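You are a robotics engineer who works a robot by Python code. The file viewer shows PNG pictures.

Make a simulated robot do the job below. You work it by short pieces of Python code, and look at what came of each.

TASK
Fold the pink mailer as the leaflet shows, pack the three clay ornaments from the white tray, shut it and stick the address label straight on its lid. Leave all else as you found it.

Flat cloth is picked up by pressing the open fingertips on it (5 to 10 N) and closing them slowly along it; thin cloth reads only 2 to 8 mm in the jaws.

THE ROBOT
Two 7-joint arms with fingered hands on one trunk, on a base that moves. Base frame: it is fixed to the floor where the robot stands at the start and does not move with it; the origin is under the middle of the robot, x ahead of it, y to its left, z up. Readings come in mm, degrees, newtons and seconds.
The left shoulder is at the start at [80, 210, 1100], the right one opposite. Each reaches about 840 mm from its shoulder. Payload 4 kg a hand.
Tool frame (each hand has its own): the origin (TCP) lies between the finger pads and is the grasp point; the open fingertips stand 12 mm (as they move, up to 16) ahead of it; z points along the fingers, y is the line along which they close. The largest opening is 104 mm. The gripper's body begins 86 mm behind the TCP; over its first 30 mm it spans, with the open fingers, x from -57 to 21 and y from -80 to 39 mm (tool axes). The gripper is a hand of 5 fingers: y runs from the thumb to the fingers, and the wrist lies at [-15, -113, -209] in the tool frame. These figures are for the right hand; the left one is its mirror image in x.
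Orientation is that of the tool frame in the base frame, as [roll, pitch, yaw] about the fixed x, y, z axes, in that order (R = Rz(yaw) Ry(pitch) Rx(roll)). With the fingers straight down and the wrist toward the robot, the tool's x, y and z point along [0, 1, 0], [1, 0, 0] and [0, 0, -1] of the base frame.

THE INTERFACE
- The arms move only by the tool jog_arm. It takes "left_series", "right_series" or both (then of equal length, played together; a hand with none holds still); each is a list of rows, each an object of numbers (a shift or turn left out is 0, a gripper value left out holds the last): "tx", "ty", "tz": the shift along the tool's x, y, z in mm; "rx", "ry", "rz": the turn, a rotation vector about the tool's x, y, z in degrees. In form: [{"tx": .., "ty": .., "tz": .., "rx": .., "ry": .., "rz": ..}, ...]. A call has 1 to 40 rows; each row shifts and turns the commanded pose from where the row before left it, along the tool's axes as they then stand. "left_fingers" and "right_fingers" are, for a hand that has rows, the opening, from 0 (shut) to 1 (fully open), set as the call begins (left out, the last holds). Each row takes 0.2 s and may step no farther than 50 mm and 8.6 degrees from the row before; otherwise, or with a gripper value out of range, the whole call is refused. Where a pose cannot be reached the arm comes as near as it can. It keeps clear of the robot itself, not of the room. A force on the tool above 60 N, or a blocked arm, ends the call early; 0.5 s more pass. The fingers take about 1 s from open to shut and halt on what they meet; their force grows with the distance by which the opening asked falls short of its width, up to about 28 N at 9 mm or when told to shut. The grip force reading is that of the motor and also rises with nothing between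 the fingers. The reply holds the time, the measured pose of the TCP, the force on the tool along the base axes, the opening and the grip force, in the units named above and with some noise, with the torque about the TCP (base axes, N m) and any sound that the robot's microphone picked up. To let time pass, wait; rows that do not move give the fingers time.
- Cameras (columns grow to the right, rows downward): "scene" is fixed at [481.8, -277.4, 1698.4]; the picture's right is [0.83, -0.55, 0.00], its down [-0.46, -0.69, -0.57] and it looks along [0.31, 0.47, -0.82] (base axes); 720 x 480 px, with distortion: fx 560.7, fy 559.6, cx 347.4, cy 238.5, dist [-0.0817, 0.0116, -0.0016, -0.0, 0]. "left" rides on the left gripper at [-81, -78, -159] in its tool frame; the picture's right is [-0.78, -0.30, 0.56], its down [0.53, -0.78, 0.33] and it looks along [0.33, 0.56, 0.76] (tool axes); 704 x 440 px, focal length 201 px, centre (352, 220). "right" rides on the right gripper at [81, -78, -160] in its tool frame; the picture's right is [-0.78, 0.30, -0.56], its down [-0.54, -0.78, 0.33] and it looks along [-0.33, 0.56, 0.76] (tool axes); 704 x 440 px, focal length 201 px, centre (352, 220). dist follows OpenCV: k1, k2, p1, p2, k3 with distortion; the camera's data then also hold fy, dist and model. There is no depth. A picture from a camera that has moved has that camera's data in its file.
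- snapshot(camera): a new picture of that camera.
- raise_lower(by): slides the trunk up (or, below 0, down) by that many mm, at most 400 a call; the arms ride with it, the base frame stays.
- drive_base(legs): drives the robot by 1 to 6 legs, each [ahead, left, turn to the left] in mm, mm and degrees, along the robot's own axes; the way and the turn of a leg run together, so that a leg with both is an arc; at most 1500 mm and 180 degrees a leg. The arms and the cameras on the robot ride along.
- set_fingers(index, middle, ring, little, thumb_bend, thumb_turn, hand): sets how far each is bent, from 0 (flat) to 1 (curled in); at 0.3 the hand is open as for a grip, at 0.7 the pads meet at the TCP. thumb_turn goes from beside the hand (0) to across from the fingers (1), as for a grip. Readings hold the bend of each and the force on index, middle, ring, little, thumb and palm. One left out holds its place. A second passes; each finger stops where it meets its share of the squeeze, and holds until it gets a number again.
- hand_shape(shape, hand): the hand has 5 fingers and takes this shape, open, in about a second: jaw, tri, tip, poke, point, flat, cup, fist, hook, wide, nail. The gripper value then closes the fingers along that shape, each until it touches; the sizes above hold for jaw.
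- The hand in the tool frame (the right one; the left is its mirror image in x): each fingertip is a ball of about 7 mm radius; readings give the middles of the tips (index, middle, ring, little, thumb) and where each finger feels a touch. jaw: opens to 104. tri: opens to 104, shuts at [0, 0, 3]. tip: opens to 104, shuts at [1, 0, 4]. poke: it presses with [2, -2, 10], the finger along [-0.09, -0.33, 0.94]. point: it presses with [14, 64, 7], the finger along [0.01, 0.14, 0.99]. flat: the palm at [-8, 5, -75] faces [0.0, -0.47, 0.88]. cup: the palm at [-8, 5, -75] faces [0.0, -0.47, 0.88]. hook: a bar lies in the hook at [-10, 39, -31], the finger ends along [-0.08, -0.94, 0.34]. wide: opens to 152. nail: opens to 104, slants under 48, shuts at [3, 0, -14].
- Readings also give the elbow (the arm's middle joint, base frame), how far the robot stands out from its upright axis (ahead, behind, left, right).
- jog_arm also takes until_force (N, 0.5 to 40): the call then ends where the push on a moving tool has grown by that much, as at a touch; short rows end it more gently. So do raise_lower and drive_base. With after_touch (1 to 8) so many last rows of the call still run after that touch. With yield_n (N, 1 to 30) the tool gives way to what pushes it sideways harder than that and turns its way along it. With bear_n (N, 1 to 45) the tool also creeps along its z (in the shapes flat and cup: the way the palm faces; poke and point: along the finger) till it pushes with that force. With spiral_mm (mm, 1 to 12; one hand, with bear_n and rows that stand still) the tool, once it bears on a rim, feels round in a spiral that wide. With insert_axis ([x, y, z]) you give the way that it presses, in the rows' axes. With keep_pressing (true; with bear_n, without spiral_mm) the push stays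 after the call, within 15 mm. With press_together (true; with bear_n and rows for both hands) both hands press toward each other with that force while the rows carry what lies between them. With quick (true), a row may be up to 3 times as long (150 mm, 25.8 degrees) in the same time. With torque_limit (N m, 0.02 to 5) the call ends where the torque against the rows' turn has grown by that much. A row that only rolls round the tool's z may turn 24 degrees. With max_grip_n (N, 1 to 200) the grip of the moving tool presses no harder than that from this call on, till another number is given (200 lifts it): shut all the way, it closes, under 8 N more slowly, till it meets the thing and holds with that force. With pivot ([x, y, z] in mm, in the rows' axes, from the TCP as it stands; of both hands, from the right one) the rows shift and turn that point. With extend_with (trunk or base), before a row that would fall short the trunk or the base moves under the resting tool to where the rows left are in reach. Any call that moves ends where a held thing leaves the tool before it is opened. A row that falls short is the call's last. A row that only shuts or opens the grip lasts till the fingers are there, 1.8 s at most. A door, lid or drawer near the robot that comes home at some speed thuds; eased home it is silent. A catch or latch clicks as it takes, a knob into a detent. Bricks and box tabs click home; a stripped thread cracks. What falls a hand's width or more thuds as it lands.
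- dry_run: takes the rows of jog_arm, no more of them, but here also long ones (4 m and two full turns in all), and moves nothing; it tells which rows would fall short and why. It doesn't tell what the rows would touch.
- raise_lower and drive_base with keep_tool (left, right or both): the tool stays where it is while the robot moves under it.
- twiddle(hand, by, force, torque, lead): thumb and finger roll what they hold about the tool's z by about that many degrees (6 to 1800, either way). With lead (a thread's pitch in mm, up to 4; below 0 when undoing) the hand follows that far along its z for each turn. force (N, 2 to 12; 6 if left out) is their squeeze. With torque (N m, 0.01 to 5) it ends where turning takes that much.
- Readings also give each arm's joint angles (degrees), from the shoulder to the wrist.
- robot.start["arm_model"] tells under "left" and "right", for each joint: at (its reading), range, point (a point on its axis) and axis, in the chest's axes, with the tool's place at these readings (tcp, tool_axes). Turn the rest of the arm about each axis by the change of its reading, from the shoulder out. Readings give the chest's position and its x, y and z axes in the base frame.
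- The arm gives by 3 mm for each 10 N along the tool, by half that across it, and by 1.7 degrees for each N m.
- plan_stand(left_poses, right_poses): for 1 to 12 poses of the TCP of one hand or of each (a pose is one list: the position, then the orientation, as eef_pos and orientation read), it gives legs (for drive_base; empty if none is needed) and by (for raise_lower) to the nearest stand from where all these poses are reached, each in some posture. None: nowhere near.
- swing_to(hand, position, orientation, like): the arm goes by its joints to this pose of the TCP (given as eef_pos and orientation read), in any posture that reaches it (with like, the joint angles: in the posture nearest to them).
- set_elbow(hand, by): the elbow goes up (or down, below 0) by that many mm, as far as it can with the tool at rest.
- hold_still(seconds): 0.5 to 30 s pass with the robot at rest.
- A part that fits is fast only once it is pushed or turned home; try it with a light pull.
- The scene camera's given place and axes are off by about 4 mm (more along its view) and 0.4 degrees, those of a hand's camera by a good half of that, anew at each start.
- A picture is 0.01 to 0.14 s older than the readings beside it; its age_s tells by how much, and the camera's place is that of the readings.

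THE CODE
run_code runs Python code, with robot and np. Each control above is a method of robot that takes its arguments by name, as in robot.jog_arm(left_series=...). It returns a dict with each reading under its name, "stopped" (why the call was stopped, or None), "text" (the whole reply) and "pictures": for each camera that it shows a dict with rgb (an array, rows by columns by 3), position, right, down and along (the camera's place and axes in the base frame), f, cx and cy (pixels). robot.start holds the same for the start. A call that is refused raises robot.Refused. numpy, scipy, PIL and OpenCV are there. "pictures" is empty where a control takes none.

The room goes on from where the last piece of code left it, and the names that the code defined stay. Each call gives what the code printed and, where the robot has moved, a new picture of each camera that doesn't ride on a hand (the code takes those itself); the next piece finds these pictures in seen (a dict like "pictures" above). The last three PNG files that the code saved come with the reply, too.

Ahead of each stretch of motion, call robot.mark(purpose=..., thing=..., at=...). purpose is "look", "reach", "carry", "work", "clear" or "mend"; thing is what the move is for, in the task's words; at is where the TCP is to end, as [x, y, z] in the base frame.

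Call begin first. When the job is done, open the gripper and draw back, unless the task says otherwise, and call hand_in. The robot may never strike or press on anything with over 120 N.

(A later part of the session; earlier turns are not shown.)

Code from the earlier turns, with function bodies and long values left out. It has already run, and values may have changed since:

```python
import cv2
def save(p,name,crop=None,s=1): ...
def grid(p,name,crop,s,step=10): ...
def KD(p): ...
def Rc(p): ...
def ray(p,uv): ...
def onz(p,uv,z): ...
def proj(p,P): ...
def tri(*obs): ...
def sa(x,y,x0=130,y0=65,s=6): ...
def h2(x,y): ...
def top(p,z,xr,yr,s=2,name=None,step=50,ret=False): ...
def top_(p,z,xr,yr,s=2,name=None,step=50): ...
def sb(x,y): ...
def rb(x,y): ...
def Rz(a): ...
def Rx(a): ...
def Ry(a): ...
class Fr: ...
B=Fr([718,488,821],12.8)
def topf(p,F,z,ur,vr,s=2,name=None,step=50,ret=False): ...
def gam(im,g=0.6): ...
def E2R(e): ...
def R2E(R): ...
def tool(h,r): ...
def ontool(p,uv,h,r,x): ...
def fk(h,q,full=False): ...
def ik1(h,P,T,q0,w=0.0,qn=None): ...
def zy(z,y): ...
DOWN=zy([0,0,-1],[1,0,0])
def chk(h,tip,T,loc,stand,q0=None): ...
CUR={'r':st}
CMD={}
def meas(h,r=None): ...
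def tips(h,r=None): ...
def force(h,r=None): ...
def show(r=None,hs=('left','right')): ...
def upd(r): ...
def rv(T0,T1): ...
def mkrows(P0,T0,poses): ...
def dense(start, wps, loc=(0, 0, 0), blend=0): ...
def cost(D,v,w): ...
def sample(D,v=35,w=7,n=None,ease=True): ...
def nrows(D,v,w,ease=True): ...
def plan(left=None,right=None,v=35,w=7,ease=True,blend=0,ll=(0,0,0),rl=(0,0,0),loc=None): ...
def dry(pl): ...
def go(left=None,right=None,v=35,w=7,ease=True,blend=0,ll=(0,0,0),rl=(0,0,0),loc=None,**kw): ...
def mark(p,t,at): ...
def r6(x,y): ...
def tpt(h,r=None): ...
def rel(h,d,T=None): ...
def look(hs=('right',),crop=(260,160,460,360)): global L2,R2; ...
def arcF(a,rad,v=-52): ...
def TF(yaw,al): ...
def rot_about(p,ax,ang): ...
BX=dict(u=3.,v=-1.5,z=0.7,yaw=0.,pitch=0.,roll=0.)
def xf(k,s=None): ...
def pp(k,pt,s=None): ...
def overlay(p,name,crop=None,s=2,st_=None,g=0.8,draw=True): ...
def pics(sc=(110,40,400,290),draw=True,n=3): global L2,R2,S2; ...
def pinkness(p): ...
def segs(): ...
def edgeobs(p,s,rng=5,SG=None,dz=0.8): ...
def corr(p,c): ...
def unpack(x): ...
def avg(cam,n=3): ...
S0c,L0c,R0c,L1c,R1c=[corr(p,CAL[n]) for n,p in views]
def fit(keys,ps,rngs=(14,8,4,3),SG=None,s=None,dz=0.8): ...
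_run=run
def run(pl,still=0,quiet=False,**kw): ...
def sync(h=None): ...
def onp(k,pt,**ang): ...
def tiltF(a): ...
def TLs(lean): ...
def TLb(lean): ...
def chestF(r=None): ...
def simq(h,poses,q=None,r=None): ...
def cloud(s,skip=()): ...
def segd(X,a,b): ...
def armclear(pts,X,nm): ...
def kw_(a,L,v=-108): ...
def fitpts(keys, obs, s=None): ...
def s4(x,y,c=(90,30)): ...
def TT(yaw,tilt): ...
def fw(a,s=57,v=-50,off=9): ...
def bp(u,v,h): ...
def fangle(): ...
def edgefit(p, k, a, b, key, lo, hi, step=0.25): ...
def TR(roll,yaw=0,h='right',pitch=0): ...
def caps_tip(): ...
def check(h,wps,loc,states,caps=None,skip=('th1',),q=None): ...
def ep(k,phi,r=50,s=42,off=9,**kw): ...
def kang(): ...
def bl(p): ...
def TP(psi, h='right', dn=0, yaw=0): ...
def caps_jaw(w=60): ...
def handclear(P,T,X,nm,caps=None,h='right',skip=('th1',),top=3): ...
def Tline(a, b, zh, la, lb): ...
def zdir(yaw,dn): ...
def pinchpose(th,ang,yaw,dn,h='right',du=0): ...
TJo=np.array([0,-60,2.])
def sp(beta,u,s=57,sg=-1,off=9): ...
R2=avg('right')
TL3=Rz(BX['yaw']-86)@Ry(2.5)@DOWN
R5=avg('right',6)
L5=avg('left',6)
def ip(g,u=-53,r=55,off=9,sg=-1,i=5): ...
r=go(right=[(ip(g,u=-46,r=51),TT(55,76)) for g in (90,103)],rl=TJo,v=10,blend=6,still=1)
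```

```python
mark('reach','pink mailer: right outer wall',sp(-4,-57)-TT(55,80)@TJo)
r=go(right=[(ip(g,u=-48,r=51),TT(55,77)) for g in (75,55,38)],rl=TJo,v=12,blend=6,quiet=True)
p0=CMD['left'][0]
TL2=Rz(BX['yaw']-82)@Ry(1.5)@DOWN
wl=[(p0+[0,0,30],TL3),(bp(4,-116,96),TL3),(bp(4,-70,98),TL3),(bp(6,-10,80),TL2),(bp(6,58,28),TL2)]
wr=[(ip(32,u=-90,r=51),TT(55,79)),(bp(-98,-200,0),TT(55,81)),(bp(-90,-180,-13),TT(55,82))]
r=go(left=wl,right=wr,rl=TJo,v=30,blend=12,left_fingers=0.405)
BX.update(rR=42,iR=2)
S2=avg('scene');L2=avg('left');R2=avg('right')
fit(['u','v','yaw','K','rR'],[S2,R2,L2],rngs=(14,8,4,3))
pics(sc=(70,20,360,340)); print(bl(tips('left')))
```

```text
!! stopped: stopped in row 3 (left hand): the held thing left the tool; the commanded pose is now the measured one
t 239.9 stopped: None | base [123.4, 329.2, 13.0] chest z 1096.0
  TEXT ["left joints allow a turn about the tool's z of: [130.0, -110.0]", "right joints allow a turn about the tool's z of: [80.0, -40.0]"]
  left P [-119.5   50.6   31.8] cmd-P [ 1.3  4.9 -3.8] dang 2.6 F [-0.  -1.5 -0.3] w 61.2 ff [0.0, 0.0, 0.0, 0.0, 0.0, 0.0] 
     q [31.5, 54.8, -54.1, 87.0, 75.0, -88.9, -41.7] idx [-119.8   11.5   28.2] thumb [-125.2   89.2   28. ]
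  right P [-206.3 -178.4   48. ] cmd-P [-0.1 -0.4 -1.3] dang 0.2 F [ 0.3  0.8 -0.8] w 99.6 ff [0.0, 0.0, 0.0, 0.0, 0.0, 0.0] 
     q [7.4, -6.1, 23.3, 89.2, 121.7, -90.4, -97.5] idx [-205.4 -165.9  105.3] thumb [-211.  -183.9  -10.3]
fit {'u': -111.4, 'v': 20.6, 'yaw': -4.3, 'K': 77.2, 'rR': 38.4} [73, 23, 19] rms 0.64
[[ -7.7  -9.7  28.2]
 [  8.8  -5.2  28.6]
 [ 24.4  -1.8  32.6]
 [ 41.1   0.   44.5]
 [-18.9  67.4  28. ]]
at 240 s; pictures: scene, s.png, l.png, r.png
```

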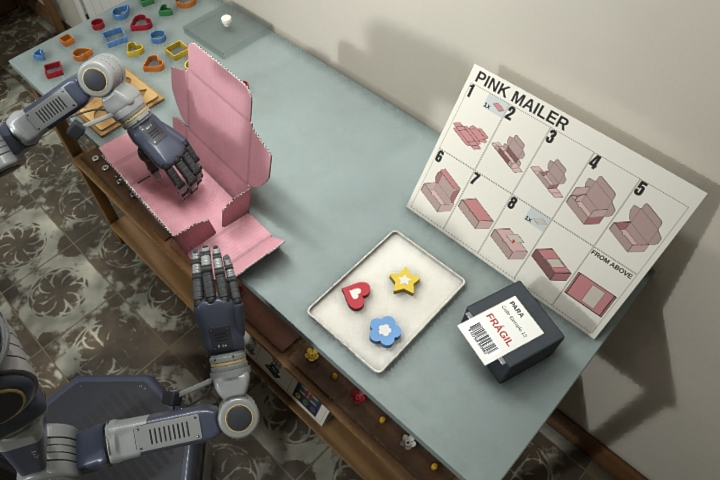

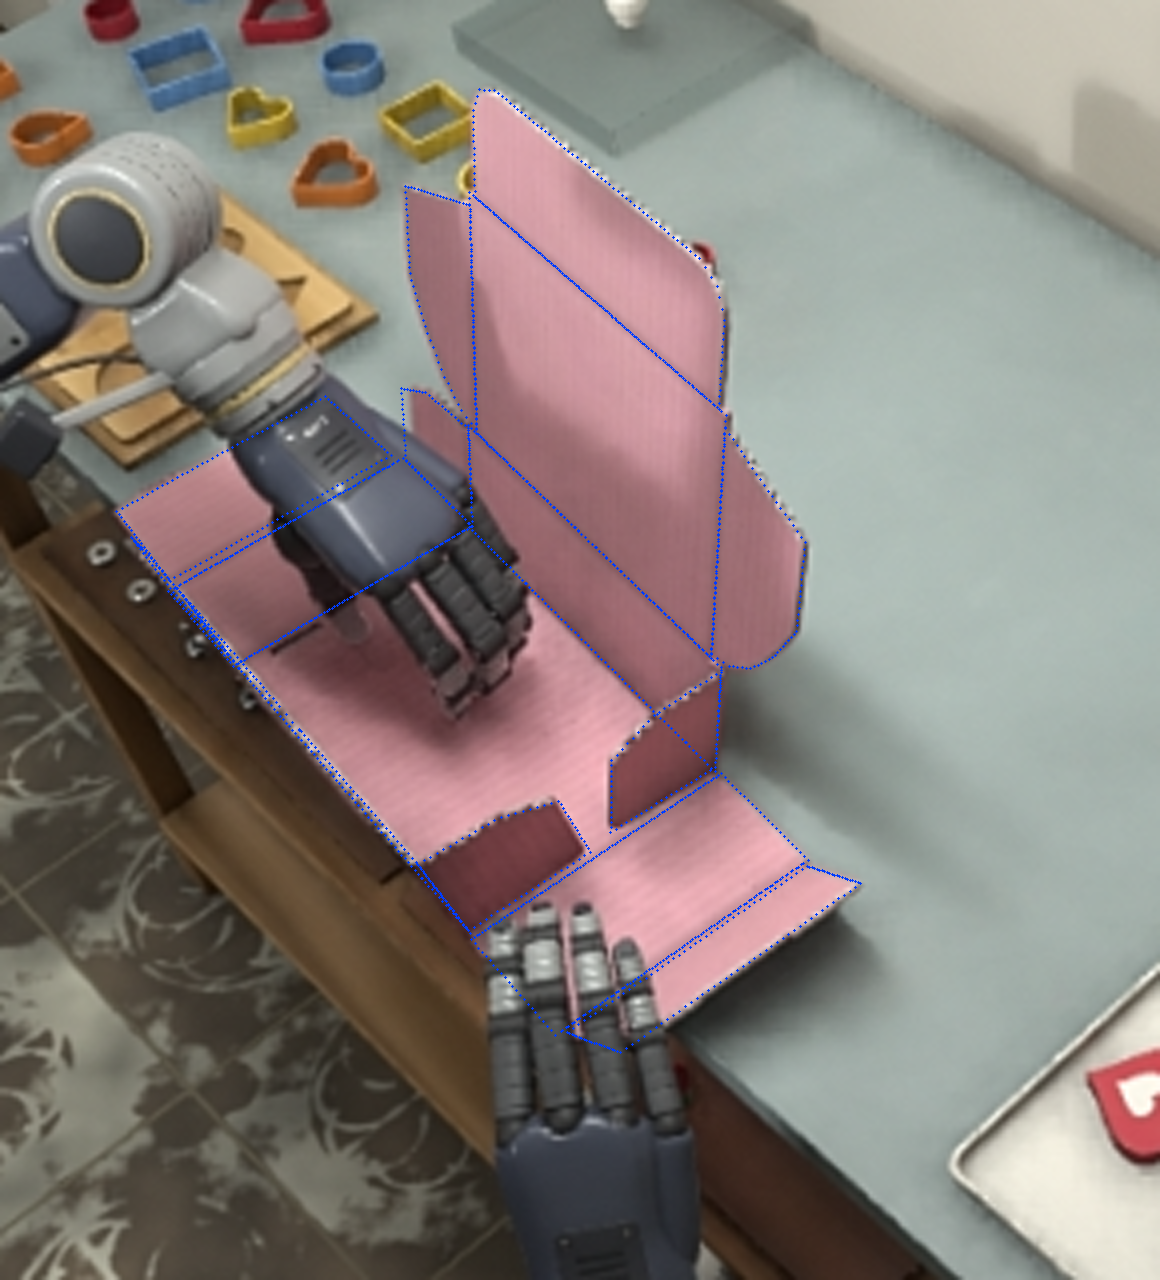

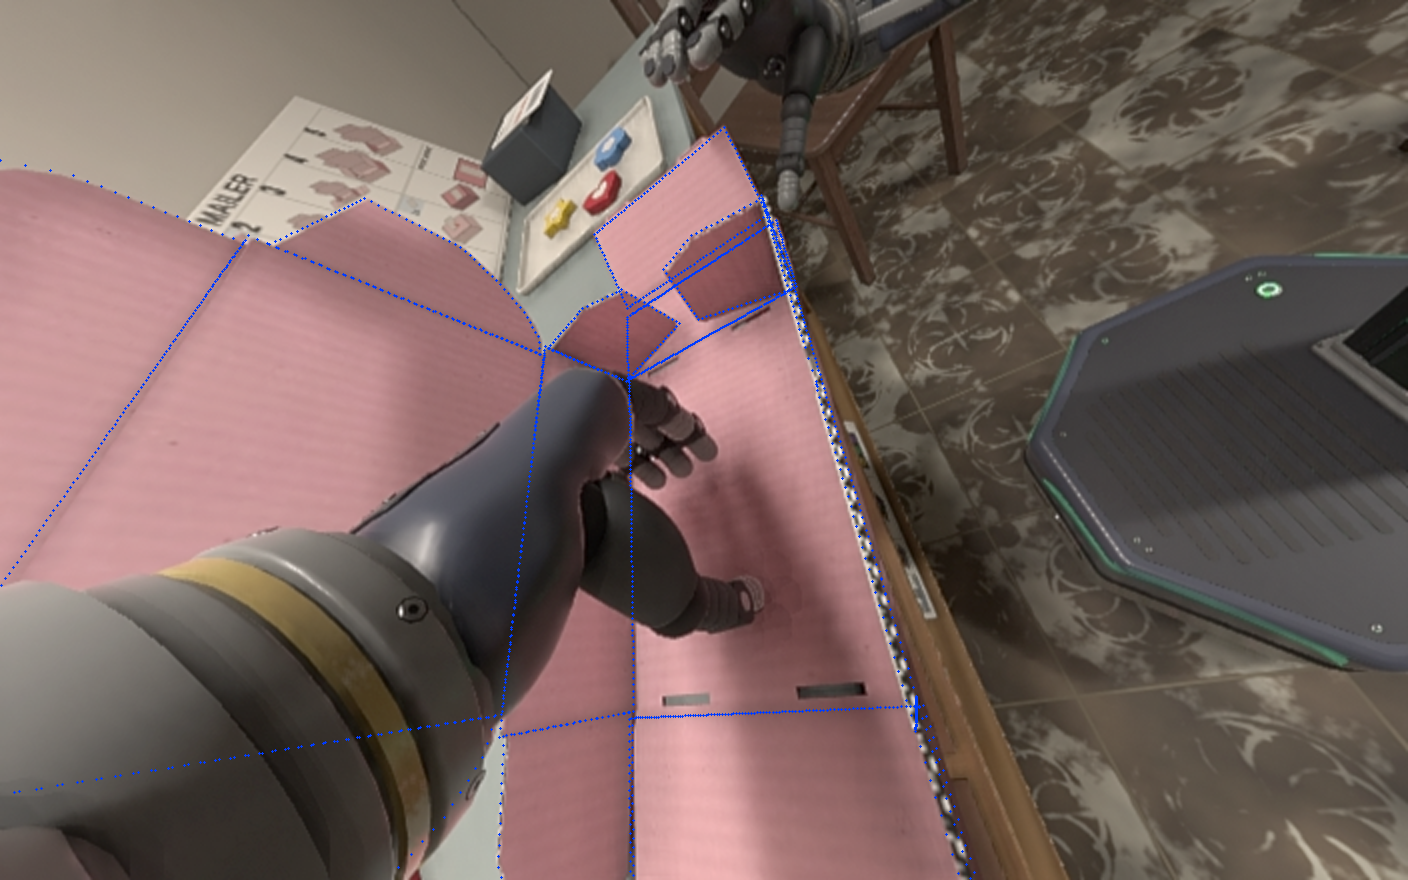

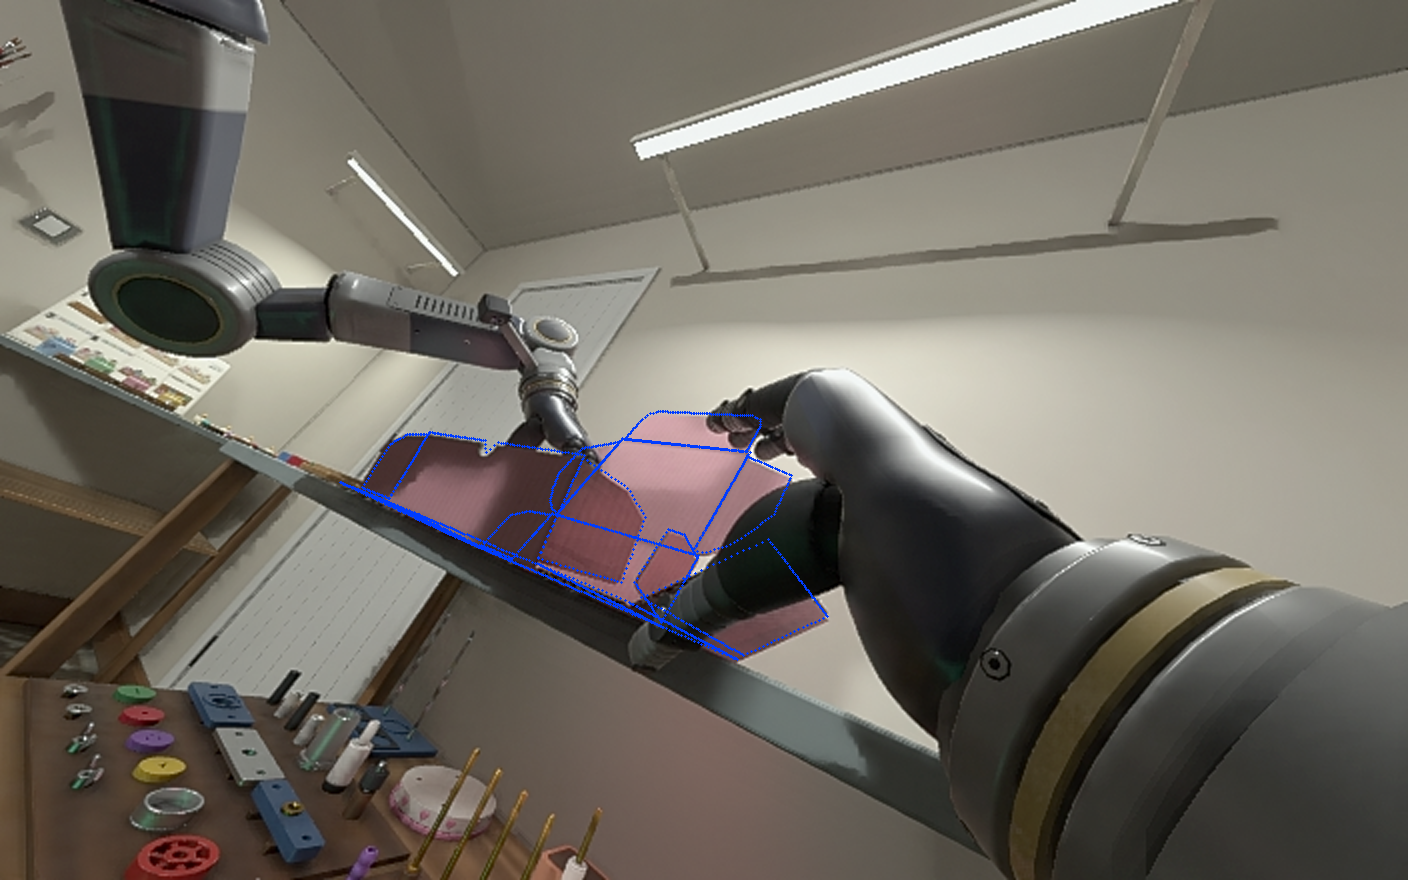

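```python
def run(pl,still=0,quiet=False,**kw):
    r=_run(pl,still,quiet,**kw)
    if r['stopped']:
        print('!! stopped:',r['stopped'])
        for h in ('left','right'):
            if h not in pl and ('(%s hand)'%h in r['stopped'] or 'both' in r['stopped']): sync(h)
    return r
sync('left')
TL2=Rz(BX['yaw']-82)@Ry(0.5)@DOWN
RP=[(25,-55,57,60,78),(50,-48,55,70,73),(70,-30,50,82,69),(84,-14,42,90,66)]
wR=[(sp(b,u,s),TT(y,t)) for b,u,s,y,t in RP]
w0=[(sp(-4,-90),TT(58,82)),(sp(-4,-55),TT(58,82))]
q=check('right',w0+wR,TJo,[{}]*2+[dict(oR=b) for b,*_ in RP],caps_jaw(60),skip=('th1',))
mark('work','pink mailer: raise the right side wall',wR[-1][0]-wR[-1][1]@TJo)
r=go(left=[(bp(8,60,24),TL2),(bp(8,60,2),TL2)],right=w0,rl=TJo,v=14,blend=6,quiet=True)
print(force('left'),r['left_finger forces'],bl(tips('left')),force('right'),bl(tips('right')[4]))
if not r['stopped']:
    r=go(right=wR,rl=TJo,v=10,w=6,blend=6,still=1)
    BX.update(oR=83)
S2=avg('scene');L2=avg('left');R2=avg('right')
fit(['u','v','yaw','K'],[S2,L2],rngs=(8,4,3))
pics(sc=(70,20,360,340)); print(force('left'))
```

```text
[-214. -141.  -12.] [   4.  -12.   16.   94.  125.  -80. -105.] e0 | th2-oR 20 th3-iR 33 b2-iR 34 | up 334 iR, elb 362 oR, fore 146 iR, wr 79 iR
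[-179. -144.  -12.] [   4.   -6.   16.   89.  123.  -79. -104.] e0 | th2-oR 0 th3-iR 2 b2-iR 15 | up 317 iR, elb 329 oR, fore 125 iR, wr 56 iR
[-179. -143.   17.] [  3.  -4.  17.  96. 116. -76. -94.] e0 | th2-oR 3 th3-iR 11 mi3-iR 20 | up 311 iR, elb 325 oR, fore 150 iR, wr 80 iR
[-171. -131.   37.] [  3.   6.  18.  95. 107. -83. -81.] e0 | th2-oR 10 ix3-iR 19 ix2-iR 20 | up 290 oR, elb 289 oR, fore 160 oR, wr 98 iR
[-152. -115.   45.] [  4.  18.  15.  86. 102. -93. -76.] e0 | th2-oR 15 ri1-iR 16 mi1-iR 17 | up 248 oR, elb 240 oR, fore 156 oR, wr 105 oR
[-135. -104.   42.] [  4.  26.  13.  76. 100. -98. -76.] e0 | mi1-iR 12 ix1-iR 12 ri1-iR 14 | up 217 oR, elb 209 oR, fore 153 oR, wr 104 wR
[ 1.6  0.6 23.7] [10.0, 4.9, 0.1, 0.0, 8.5, 0.1] [[10.  23.2 10.4]
 [27.2 24.9 10.9]
 [41.6 26.1 14.4]
 [58.2 26.3 26.4]
 [ 4.1 98.6 10.8]] [-4.4 -0.1 -0.6] [ -60.1 -167.2  -12.8]
t 244.9 stopped: None | base [123.4, 329.2, 13.0] chest z 1096.9
  TEXT ['left_touch: [[-8.9, 40.2, 11.1], [6.7, 36.0, 11.3], -, -, [-4.2, -40.0, 11.6]]', 'right_touch: [-, -, -, -, [-0.4, -55.1, 7.4]]', "right joints allow a turn about the tool's z of: [220.0, -110.0]"]
  right P [-134.8  -82.3  101.4] cmd-P [ 1.6  0.5 -4. ] dang 0.1 F [-0.9 -2.2  0.5] w 97.1 ff [0.0, 0.0, 0.0, 0.1, 1.8, 0.0] 
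     q [4.7, 26.2, 11.4, 76.9, 100.3, -98.3, -75.1] idx [-139.   -55.6  153.5] thumb [-136.4 -104.5   48.2]
fit {'u': -106.6, 'v': 19.8, 'yaw': -2.0, 'K': 76.6} [61, 12] rms 0.63
[ 2.3 -1.7 23.7]
at 249 s; pictures: scene, s.png, l.png, r.png
```

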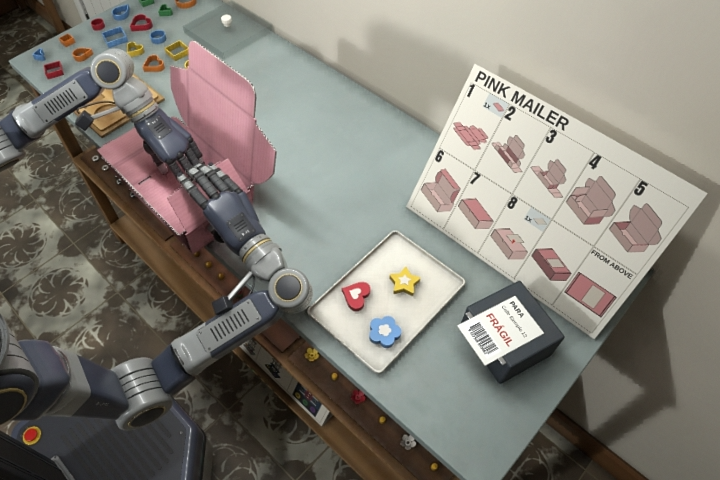

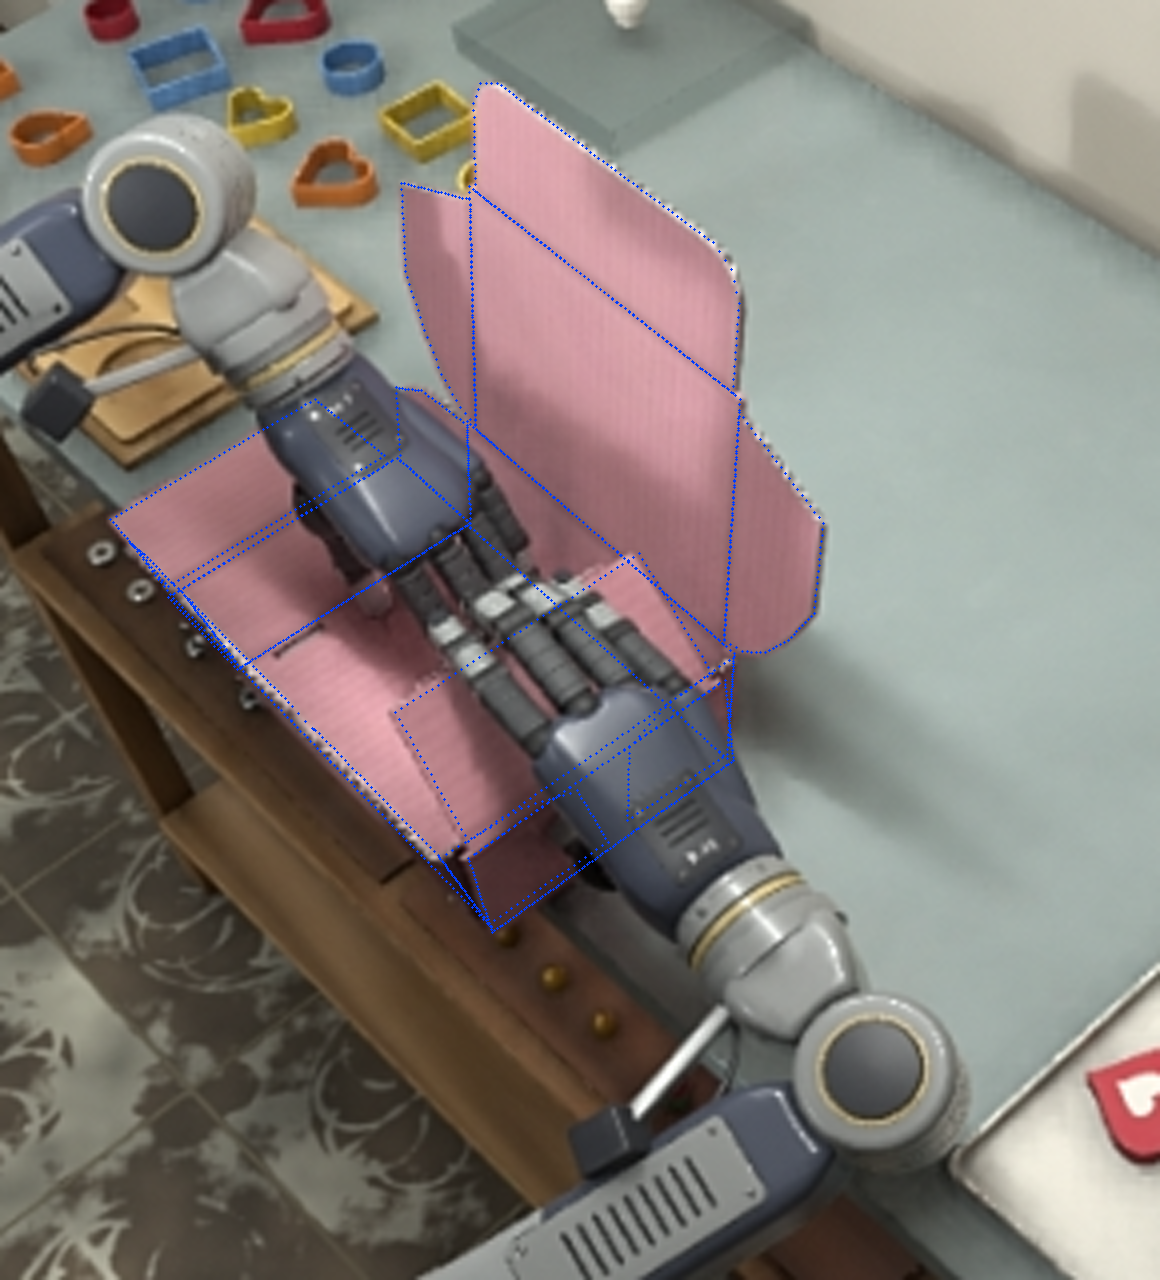

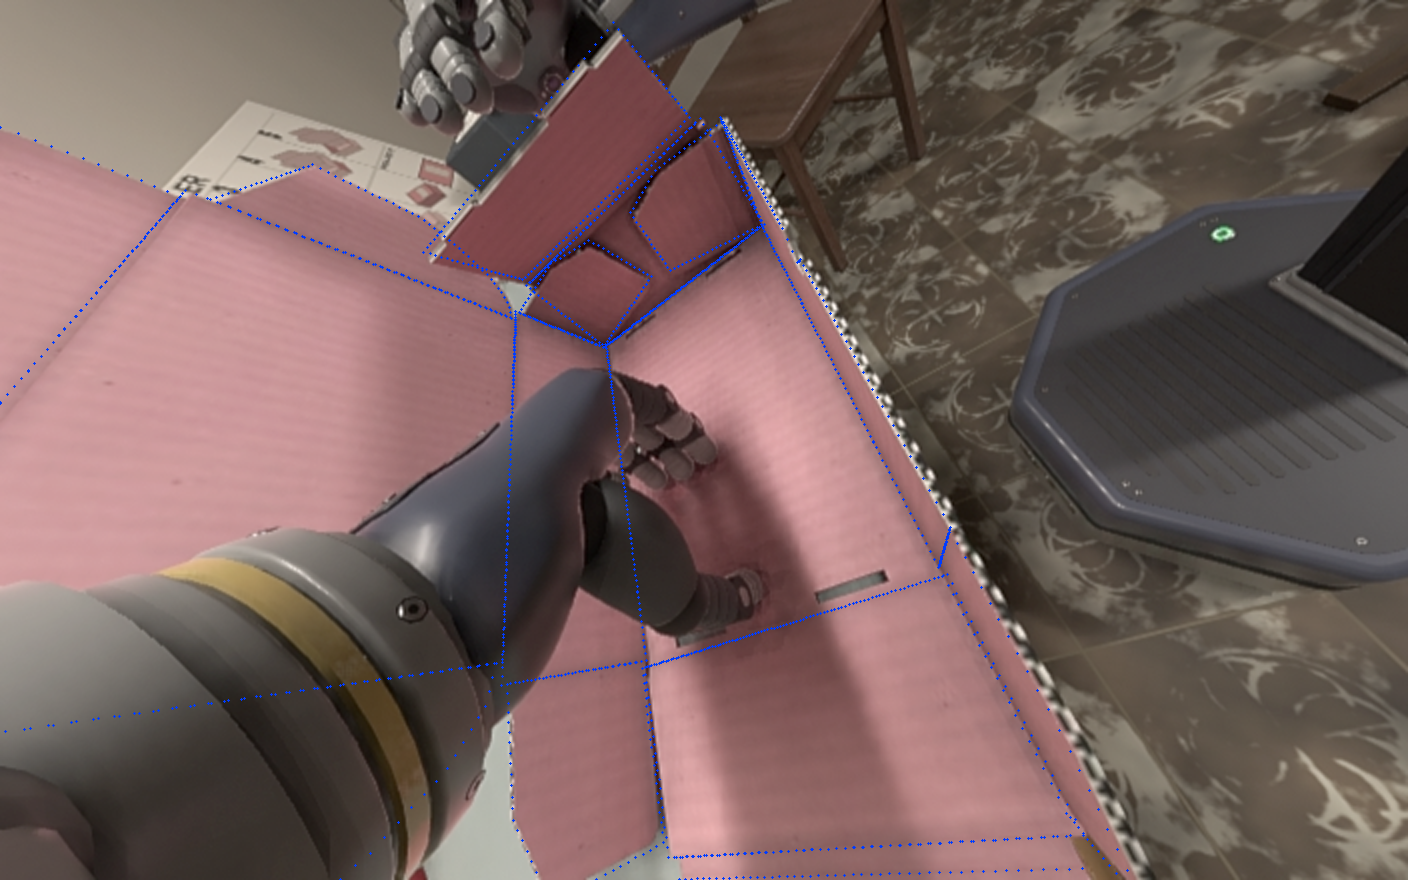

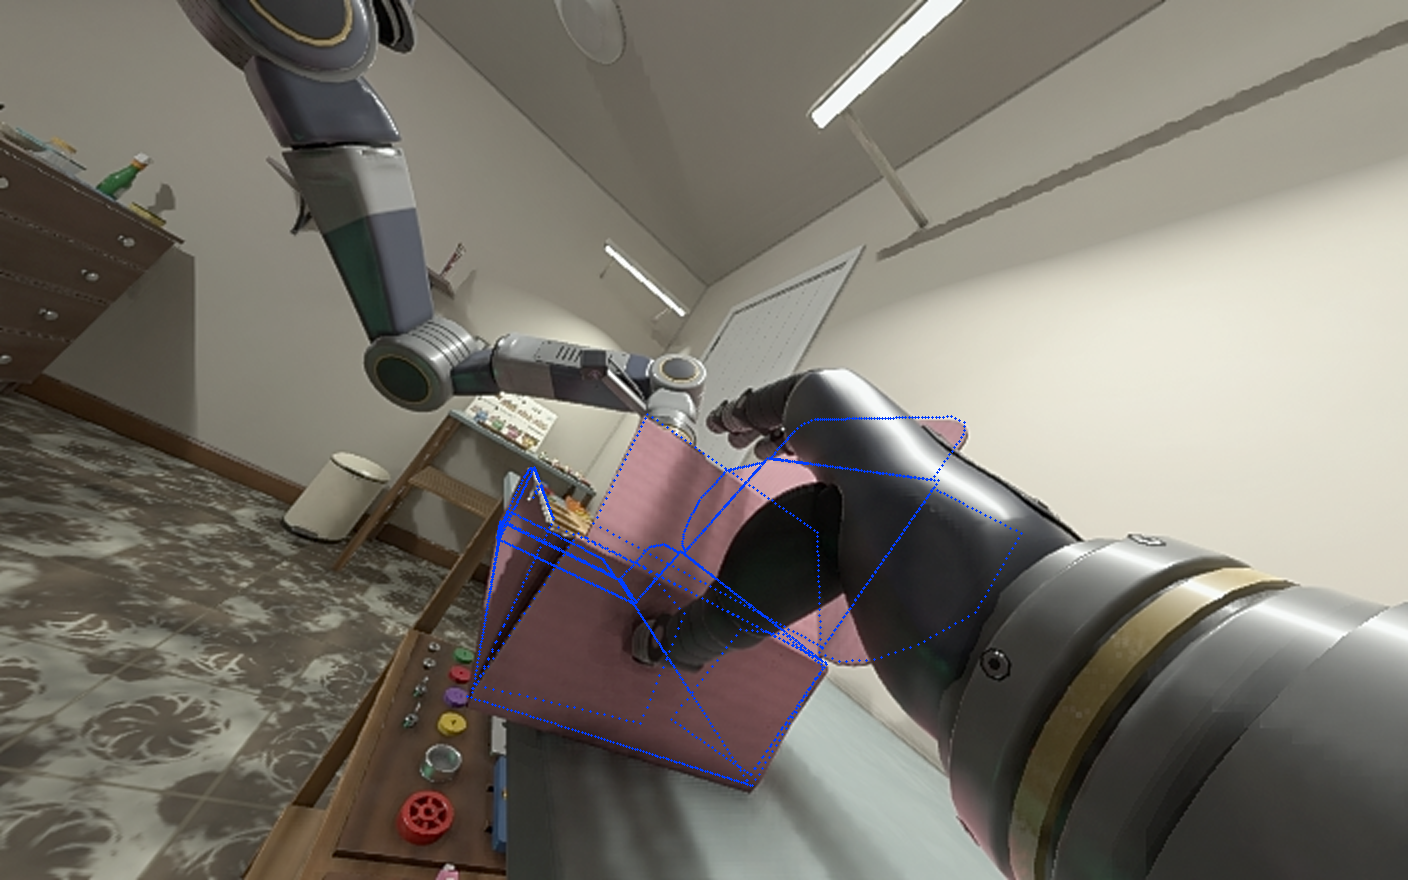

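```python
L5=avg('left',6)
e=edgefit(L5,'F',(-140.5,-100),(-140.5,-15),'F',65,95); print(e)
overlay(L5,'l.png',(200,0,400,190),6,g=0.7,draw=False)
print(bl(tips('right')), tpt('right'))
for k,s in (('eKR',135),('eFR',-135)): print(k,bl(onp(k,(s,-152))))
```

```text
(np.float64(7.611855134522597), np.float64(80.0))
[[ -29.8  -76.5  153.5]
 [ -12.7  -75.7  153.4]
 [   4.2  -80.6  154.7]
 [  19.   -98.2  161.5]
 [ -25.5 -125.2   48.2]] [None, None, None, None, array([-135.4,  -97.9,   48.1])]
eKR [  45.7 -115.3   72.3]
eFR [ -39.7 -115.1   69.9]
at 251 s; pictures: l.png
```

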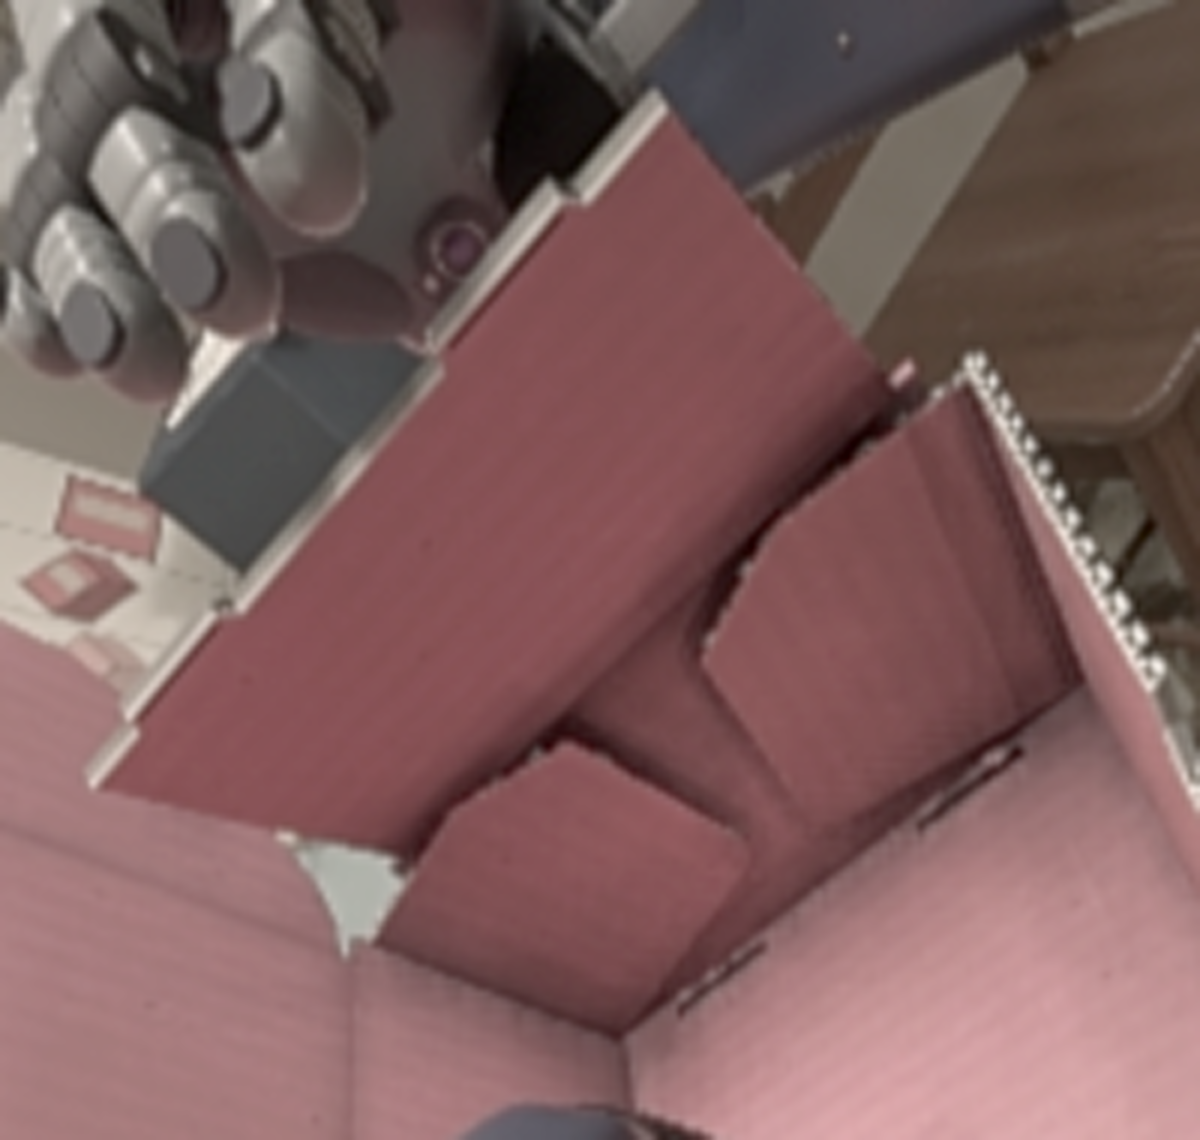

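```python
def thl(val): # thumb tip centre in tool frame for jaw value
    w=7.5+52*val; return np.array([0,-w,2.5+4.5*np.sin(np.pi*val)-1.5*val])
th48=thl(0.48)
T1=TT(90,72); p1=bp(-12,-124,44)
mark('work','pink mailer: roll the right inner wall over',bp(-12,-90,45))
r=go(right=[(p1-T1@th48,T1)],v=14,w=4,ease=False,still=1,right_fingers=0.48,quiet=True)
print(r['right_fingertips'],bl(tips('right')),force('right'),r['right_finger forces'])
th48=np.array(r['right_fingertips'][4]); th48[0]=0
r=go(right=[(bp(-12,-121.5,42),TT(90,62)),(bp(-12,-121.5,40),TT(90,36))],rl=th48,v=10,w=4.5,still=1)
print(bl(tips('right')))
BX.update(oR=90,rR=80,iR=8)
pics(sc=(110,100,330,330))
```

```text
[[6.1, 25.9, 3.2], [-11.4, 30.8, 2.9], [-27.0, 32.8, -0.1], [-41.8, 33.6, -11.9], [1.0, -23.5, 2.4]] [[ -22.5 -107.7  109. ]
 [  -5.1 -106.5  114.1]
 [  10.4 -108.7  117.3]
 [  25.1 -119.7  122. ]
 [ -16.5 -123.8   62.4]] [ 0.1 -1.6 -0.5] [0.0, 0.0, 0.1, 0.0, 2.0, 0.1]
t 255.5 stopped: None | base [123.4, 329.1, 13.0] chest z 1097.3
  TEXT ['left_touch: [[-9.8, 39.7, 11.3], [7.1, 34.7, 10.1], -, -, [-4.4, -40.3, 10.6]]', 'right_touch: [[6.3, 28.4, 8.5], [-10.8, 32.4, 12.8], -, -, -]', "right joints allow a turn about the tool's z of: [130.0, -120.0]", 'the right wrist leant on something, up to 24 N', 'hardest press of base, trunk or arm so far: 34 N']
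  right P [-123.5  -85.5   62. ] cmd-P [ 1.3  1.8 -6.2] dang 1.0 F [-0.2 -2.8  8.6] w 50.0 ff [1.0, 6.7, 0.0, 0.0, 0.0, 0.1] 
     q [8.2, 34.8, 1.8, 80.3, 77.0, -103.5, -68.0] idx [-128.5  -57.8   78.3] thumb [-124.8 -110.    39.9]
[[ -19.2  -78.3   78.3]
 [  -2.   -75.6   79. ]
 [  14.9  -79.3   81.5]
 [  28.3  -86.2   92.1]
 [ -13.6 -130.3   39.9]]
at 255 s; hardest press of base, trunk or arm so far: 34 N; pictures: scene, s.png, l.png, r.png
```

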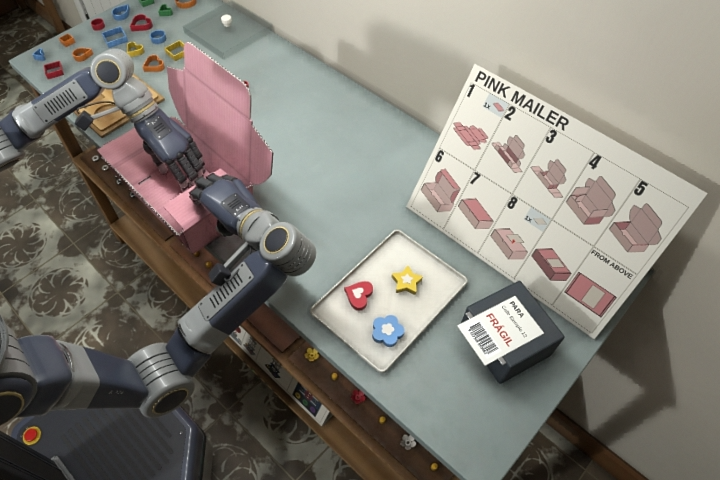

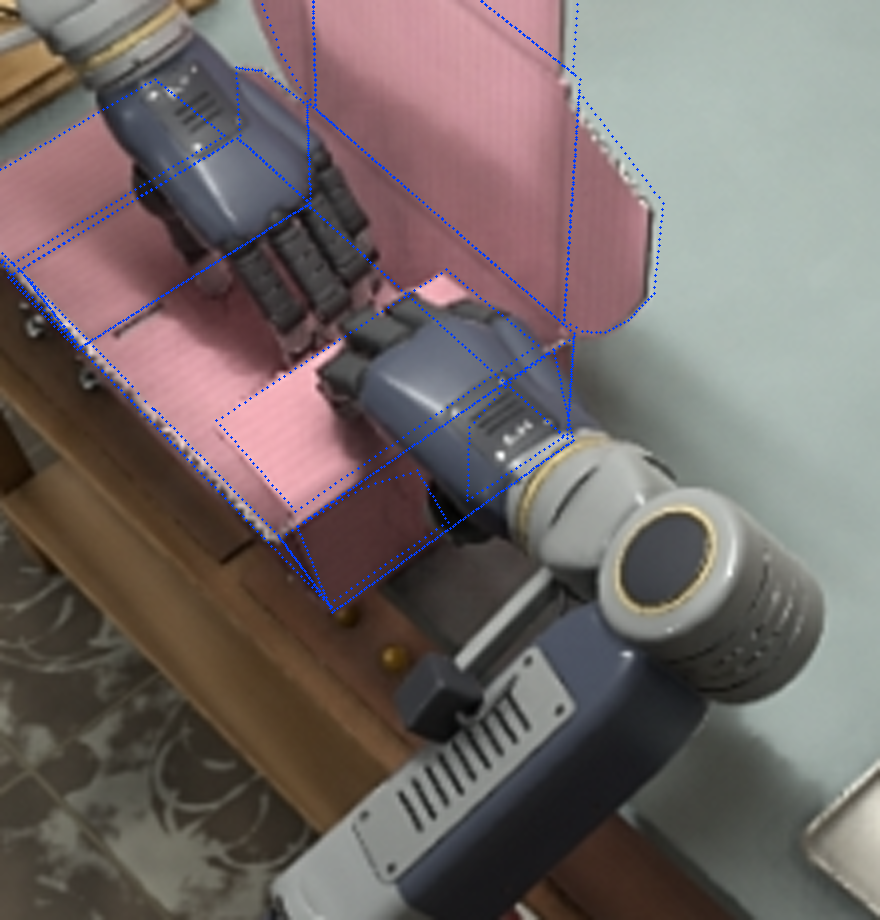

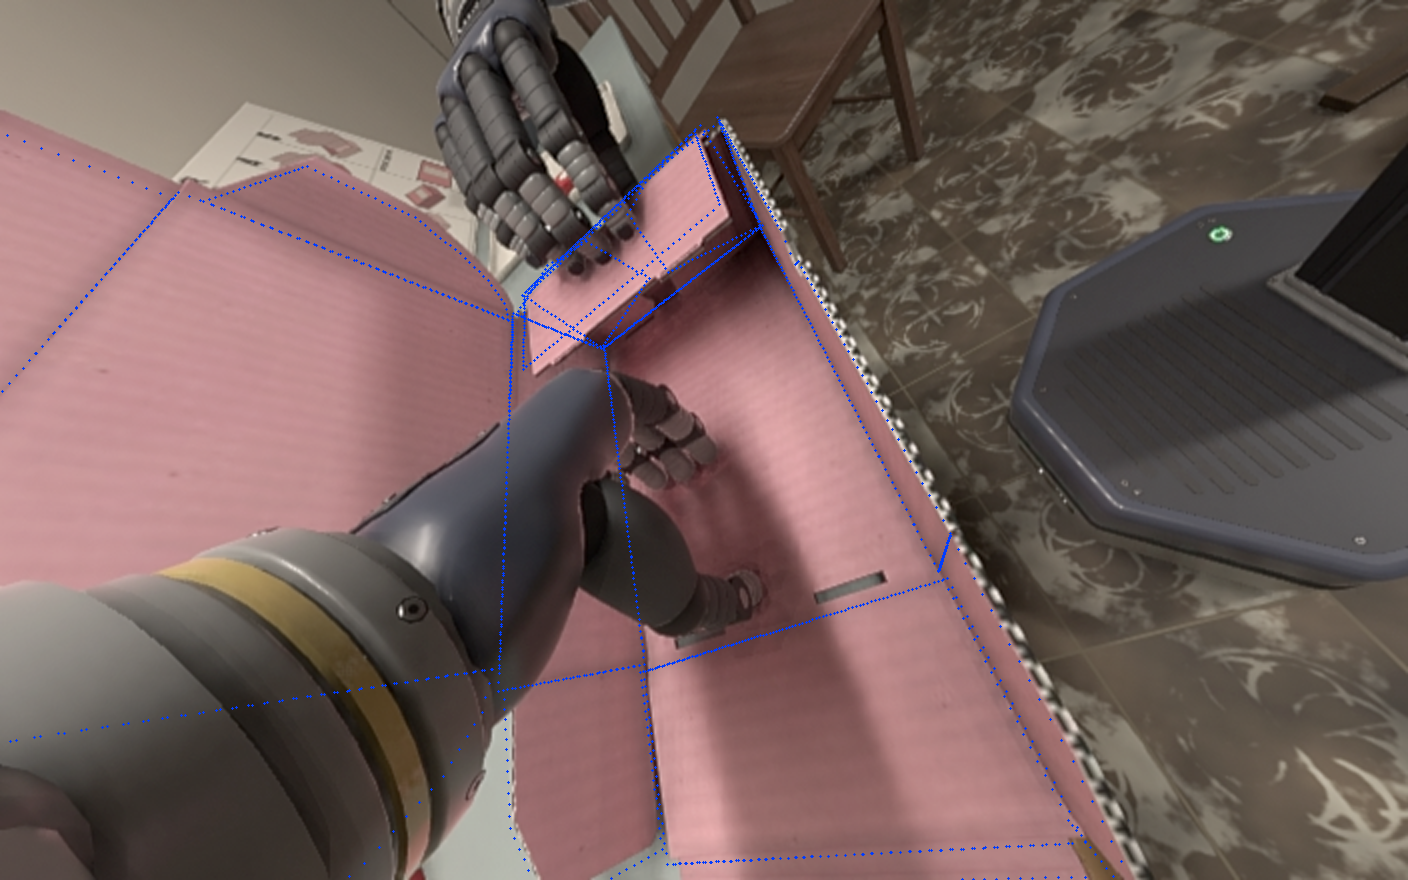

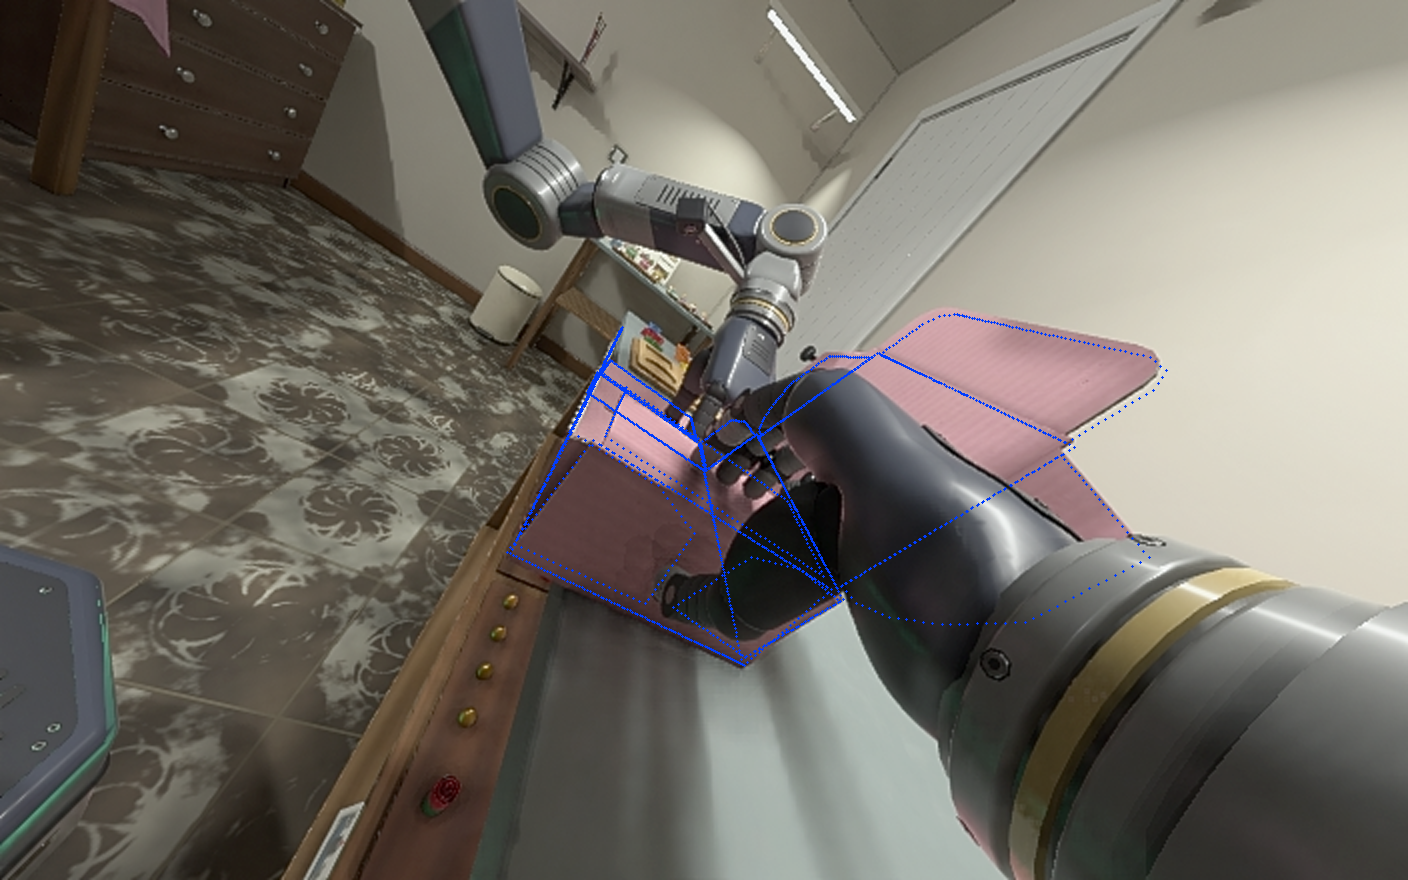

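```python
r=CUR['r']; print(r['right_fingertips'],r['right_bend'])
fit(['K'],[S2,L2],rngs=(8,4,3))
L5=avg('left',6); R5=avg('right',6)
obs=[(L5,h2(731,217),'iR',(-66,-256)),(L5,h2(534,375),'iR',(66,-256)),(L5,h2(698,134),'iR',(-69,-189.5)),(R5,h2(583,441),'oR',(-73,-183))]
fitpts(['oR','rR','iR'],obs)
overlay(L5,'l.png',(240,40,400,200),7,g=0.7,draw=False)
overlay(R5,'r.png',(240,170,400,300),7,g=0.6,draw=False)
# how far the tray moved
a=S0c['rgb'].astype(np.float32).mean(2); b=S2['rgb'].astype(np.float32).mean(2)
for nm_,(x,y) in dict(c1=(312,312),c2=(380,368),c3=(462,283),c4=(397,236),heart=(356,296),flower=(385,330),star=(403,280)).items():
    t=a[y-12:y+12,x-12:x+12]; m=cv2.matchTemplate(b[y-22:y+22,x-22:x+22],t,cv2.TM_CCOEFF_NORMED); j,i=np.unravel_index(m.argmax(),m.shape); print(nm_,i-10,j-10,round(float(m.max()),2))
```

```text
[[5.9, 31.8, 3.3], [-11.3, 34.3, 4.6], [-28.2, 32.8, 0.5], [-41.8, 33.6, -11.9], [0.5, -32.9, 3.0]] [0.51, 0.49, 0.5, 0.51, 0.5, 1.0]
fit {'K': 78.9} [61, 13] rms 0.50
fitpts {'oR': 88.4, 'rR': 91.2, 'iR': 4.4} res [-1.1  0.   1.1 -0.7 -0.8  0.6  4.8  0.6]
c1 3 0 0.79
c2 3 -1 0.96
c3 2 -1 0.97
c4 2 -1 0.95
heart 3 -1 0.96
flower 3 -1 0.98
star 3 -1 0.96
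at 255 s; hardest press of base, trunk or arm so far: 34 N; pictures: l.png, r.png
```

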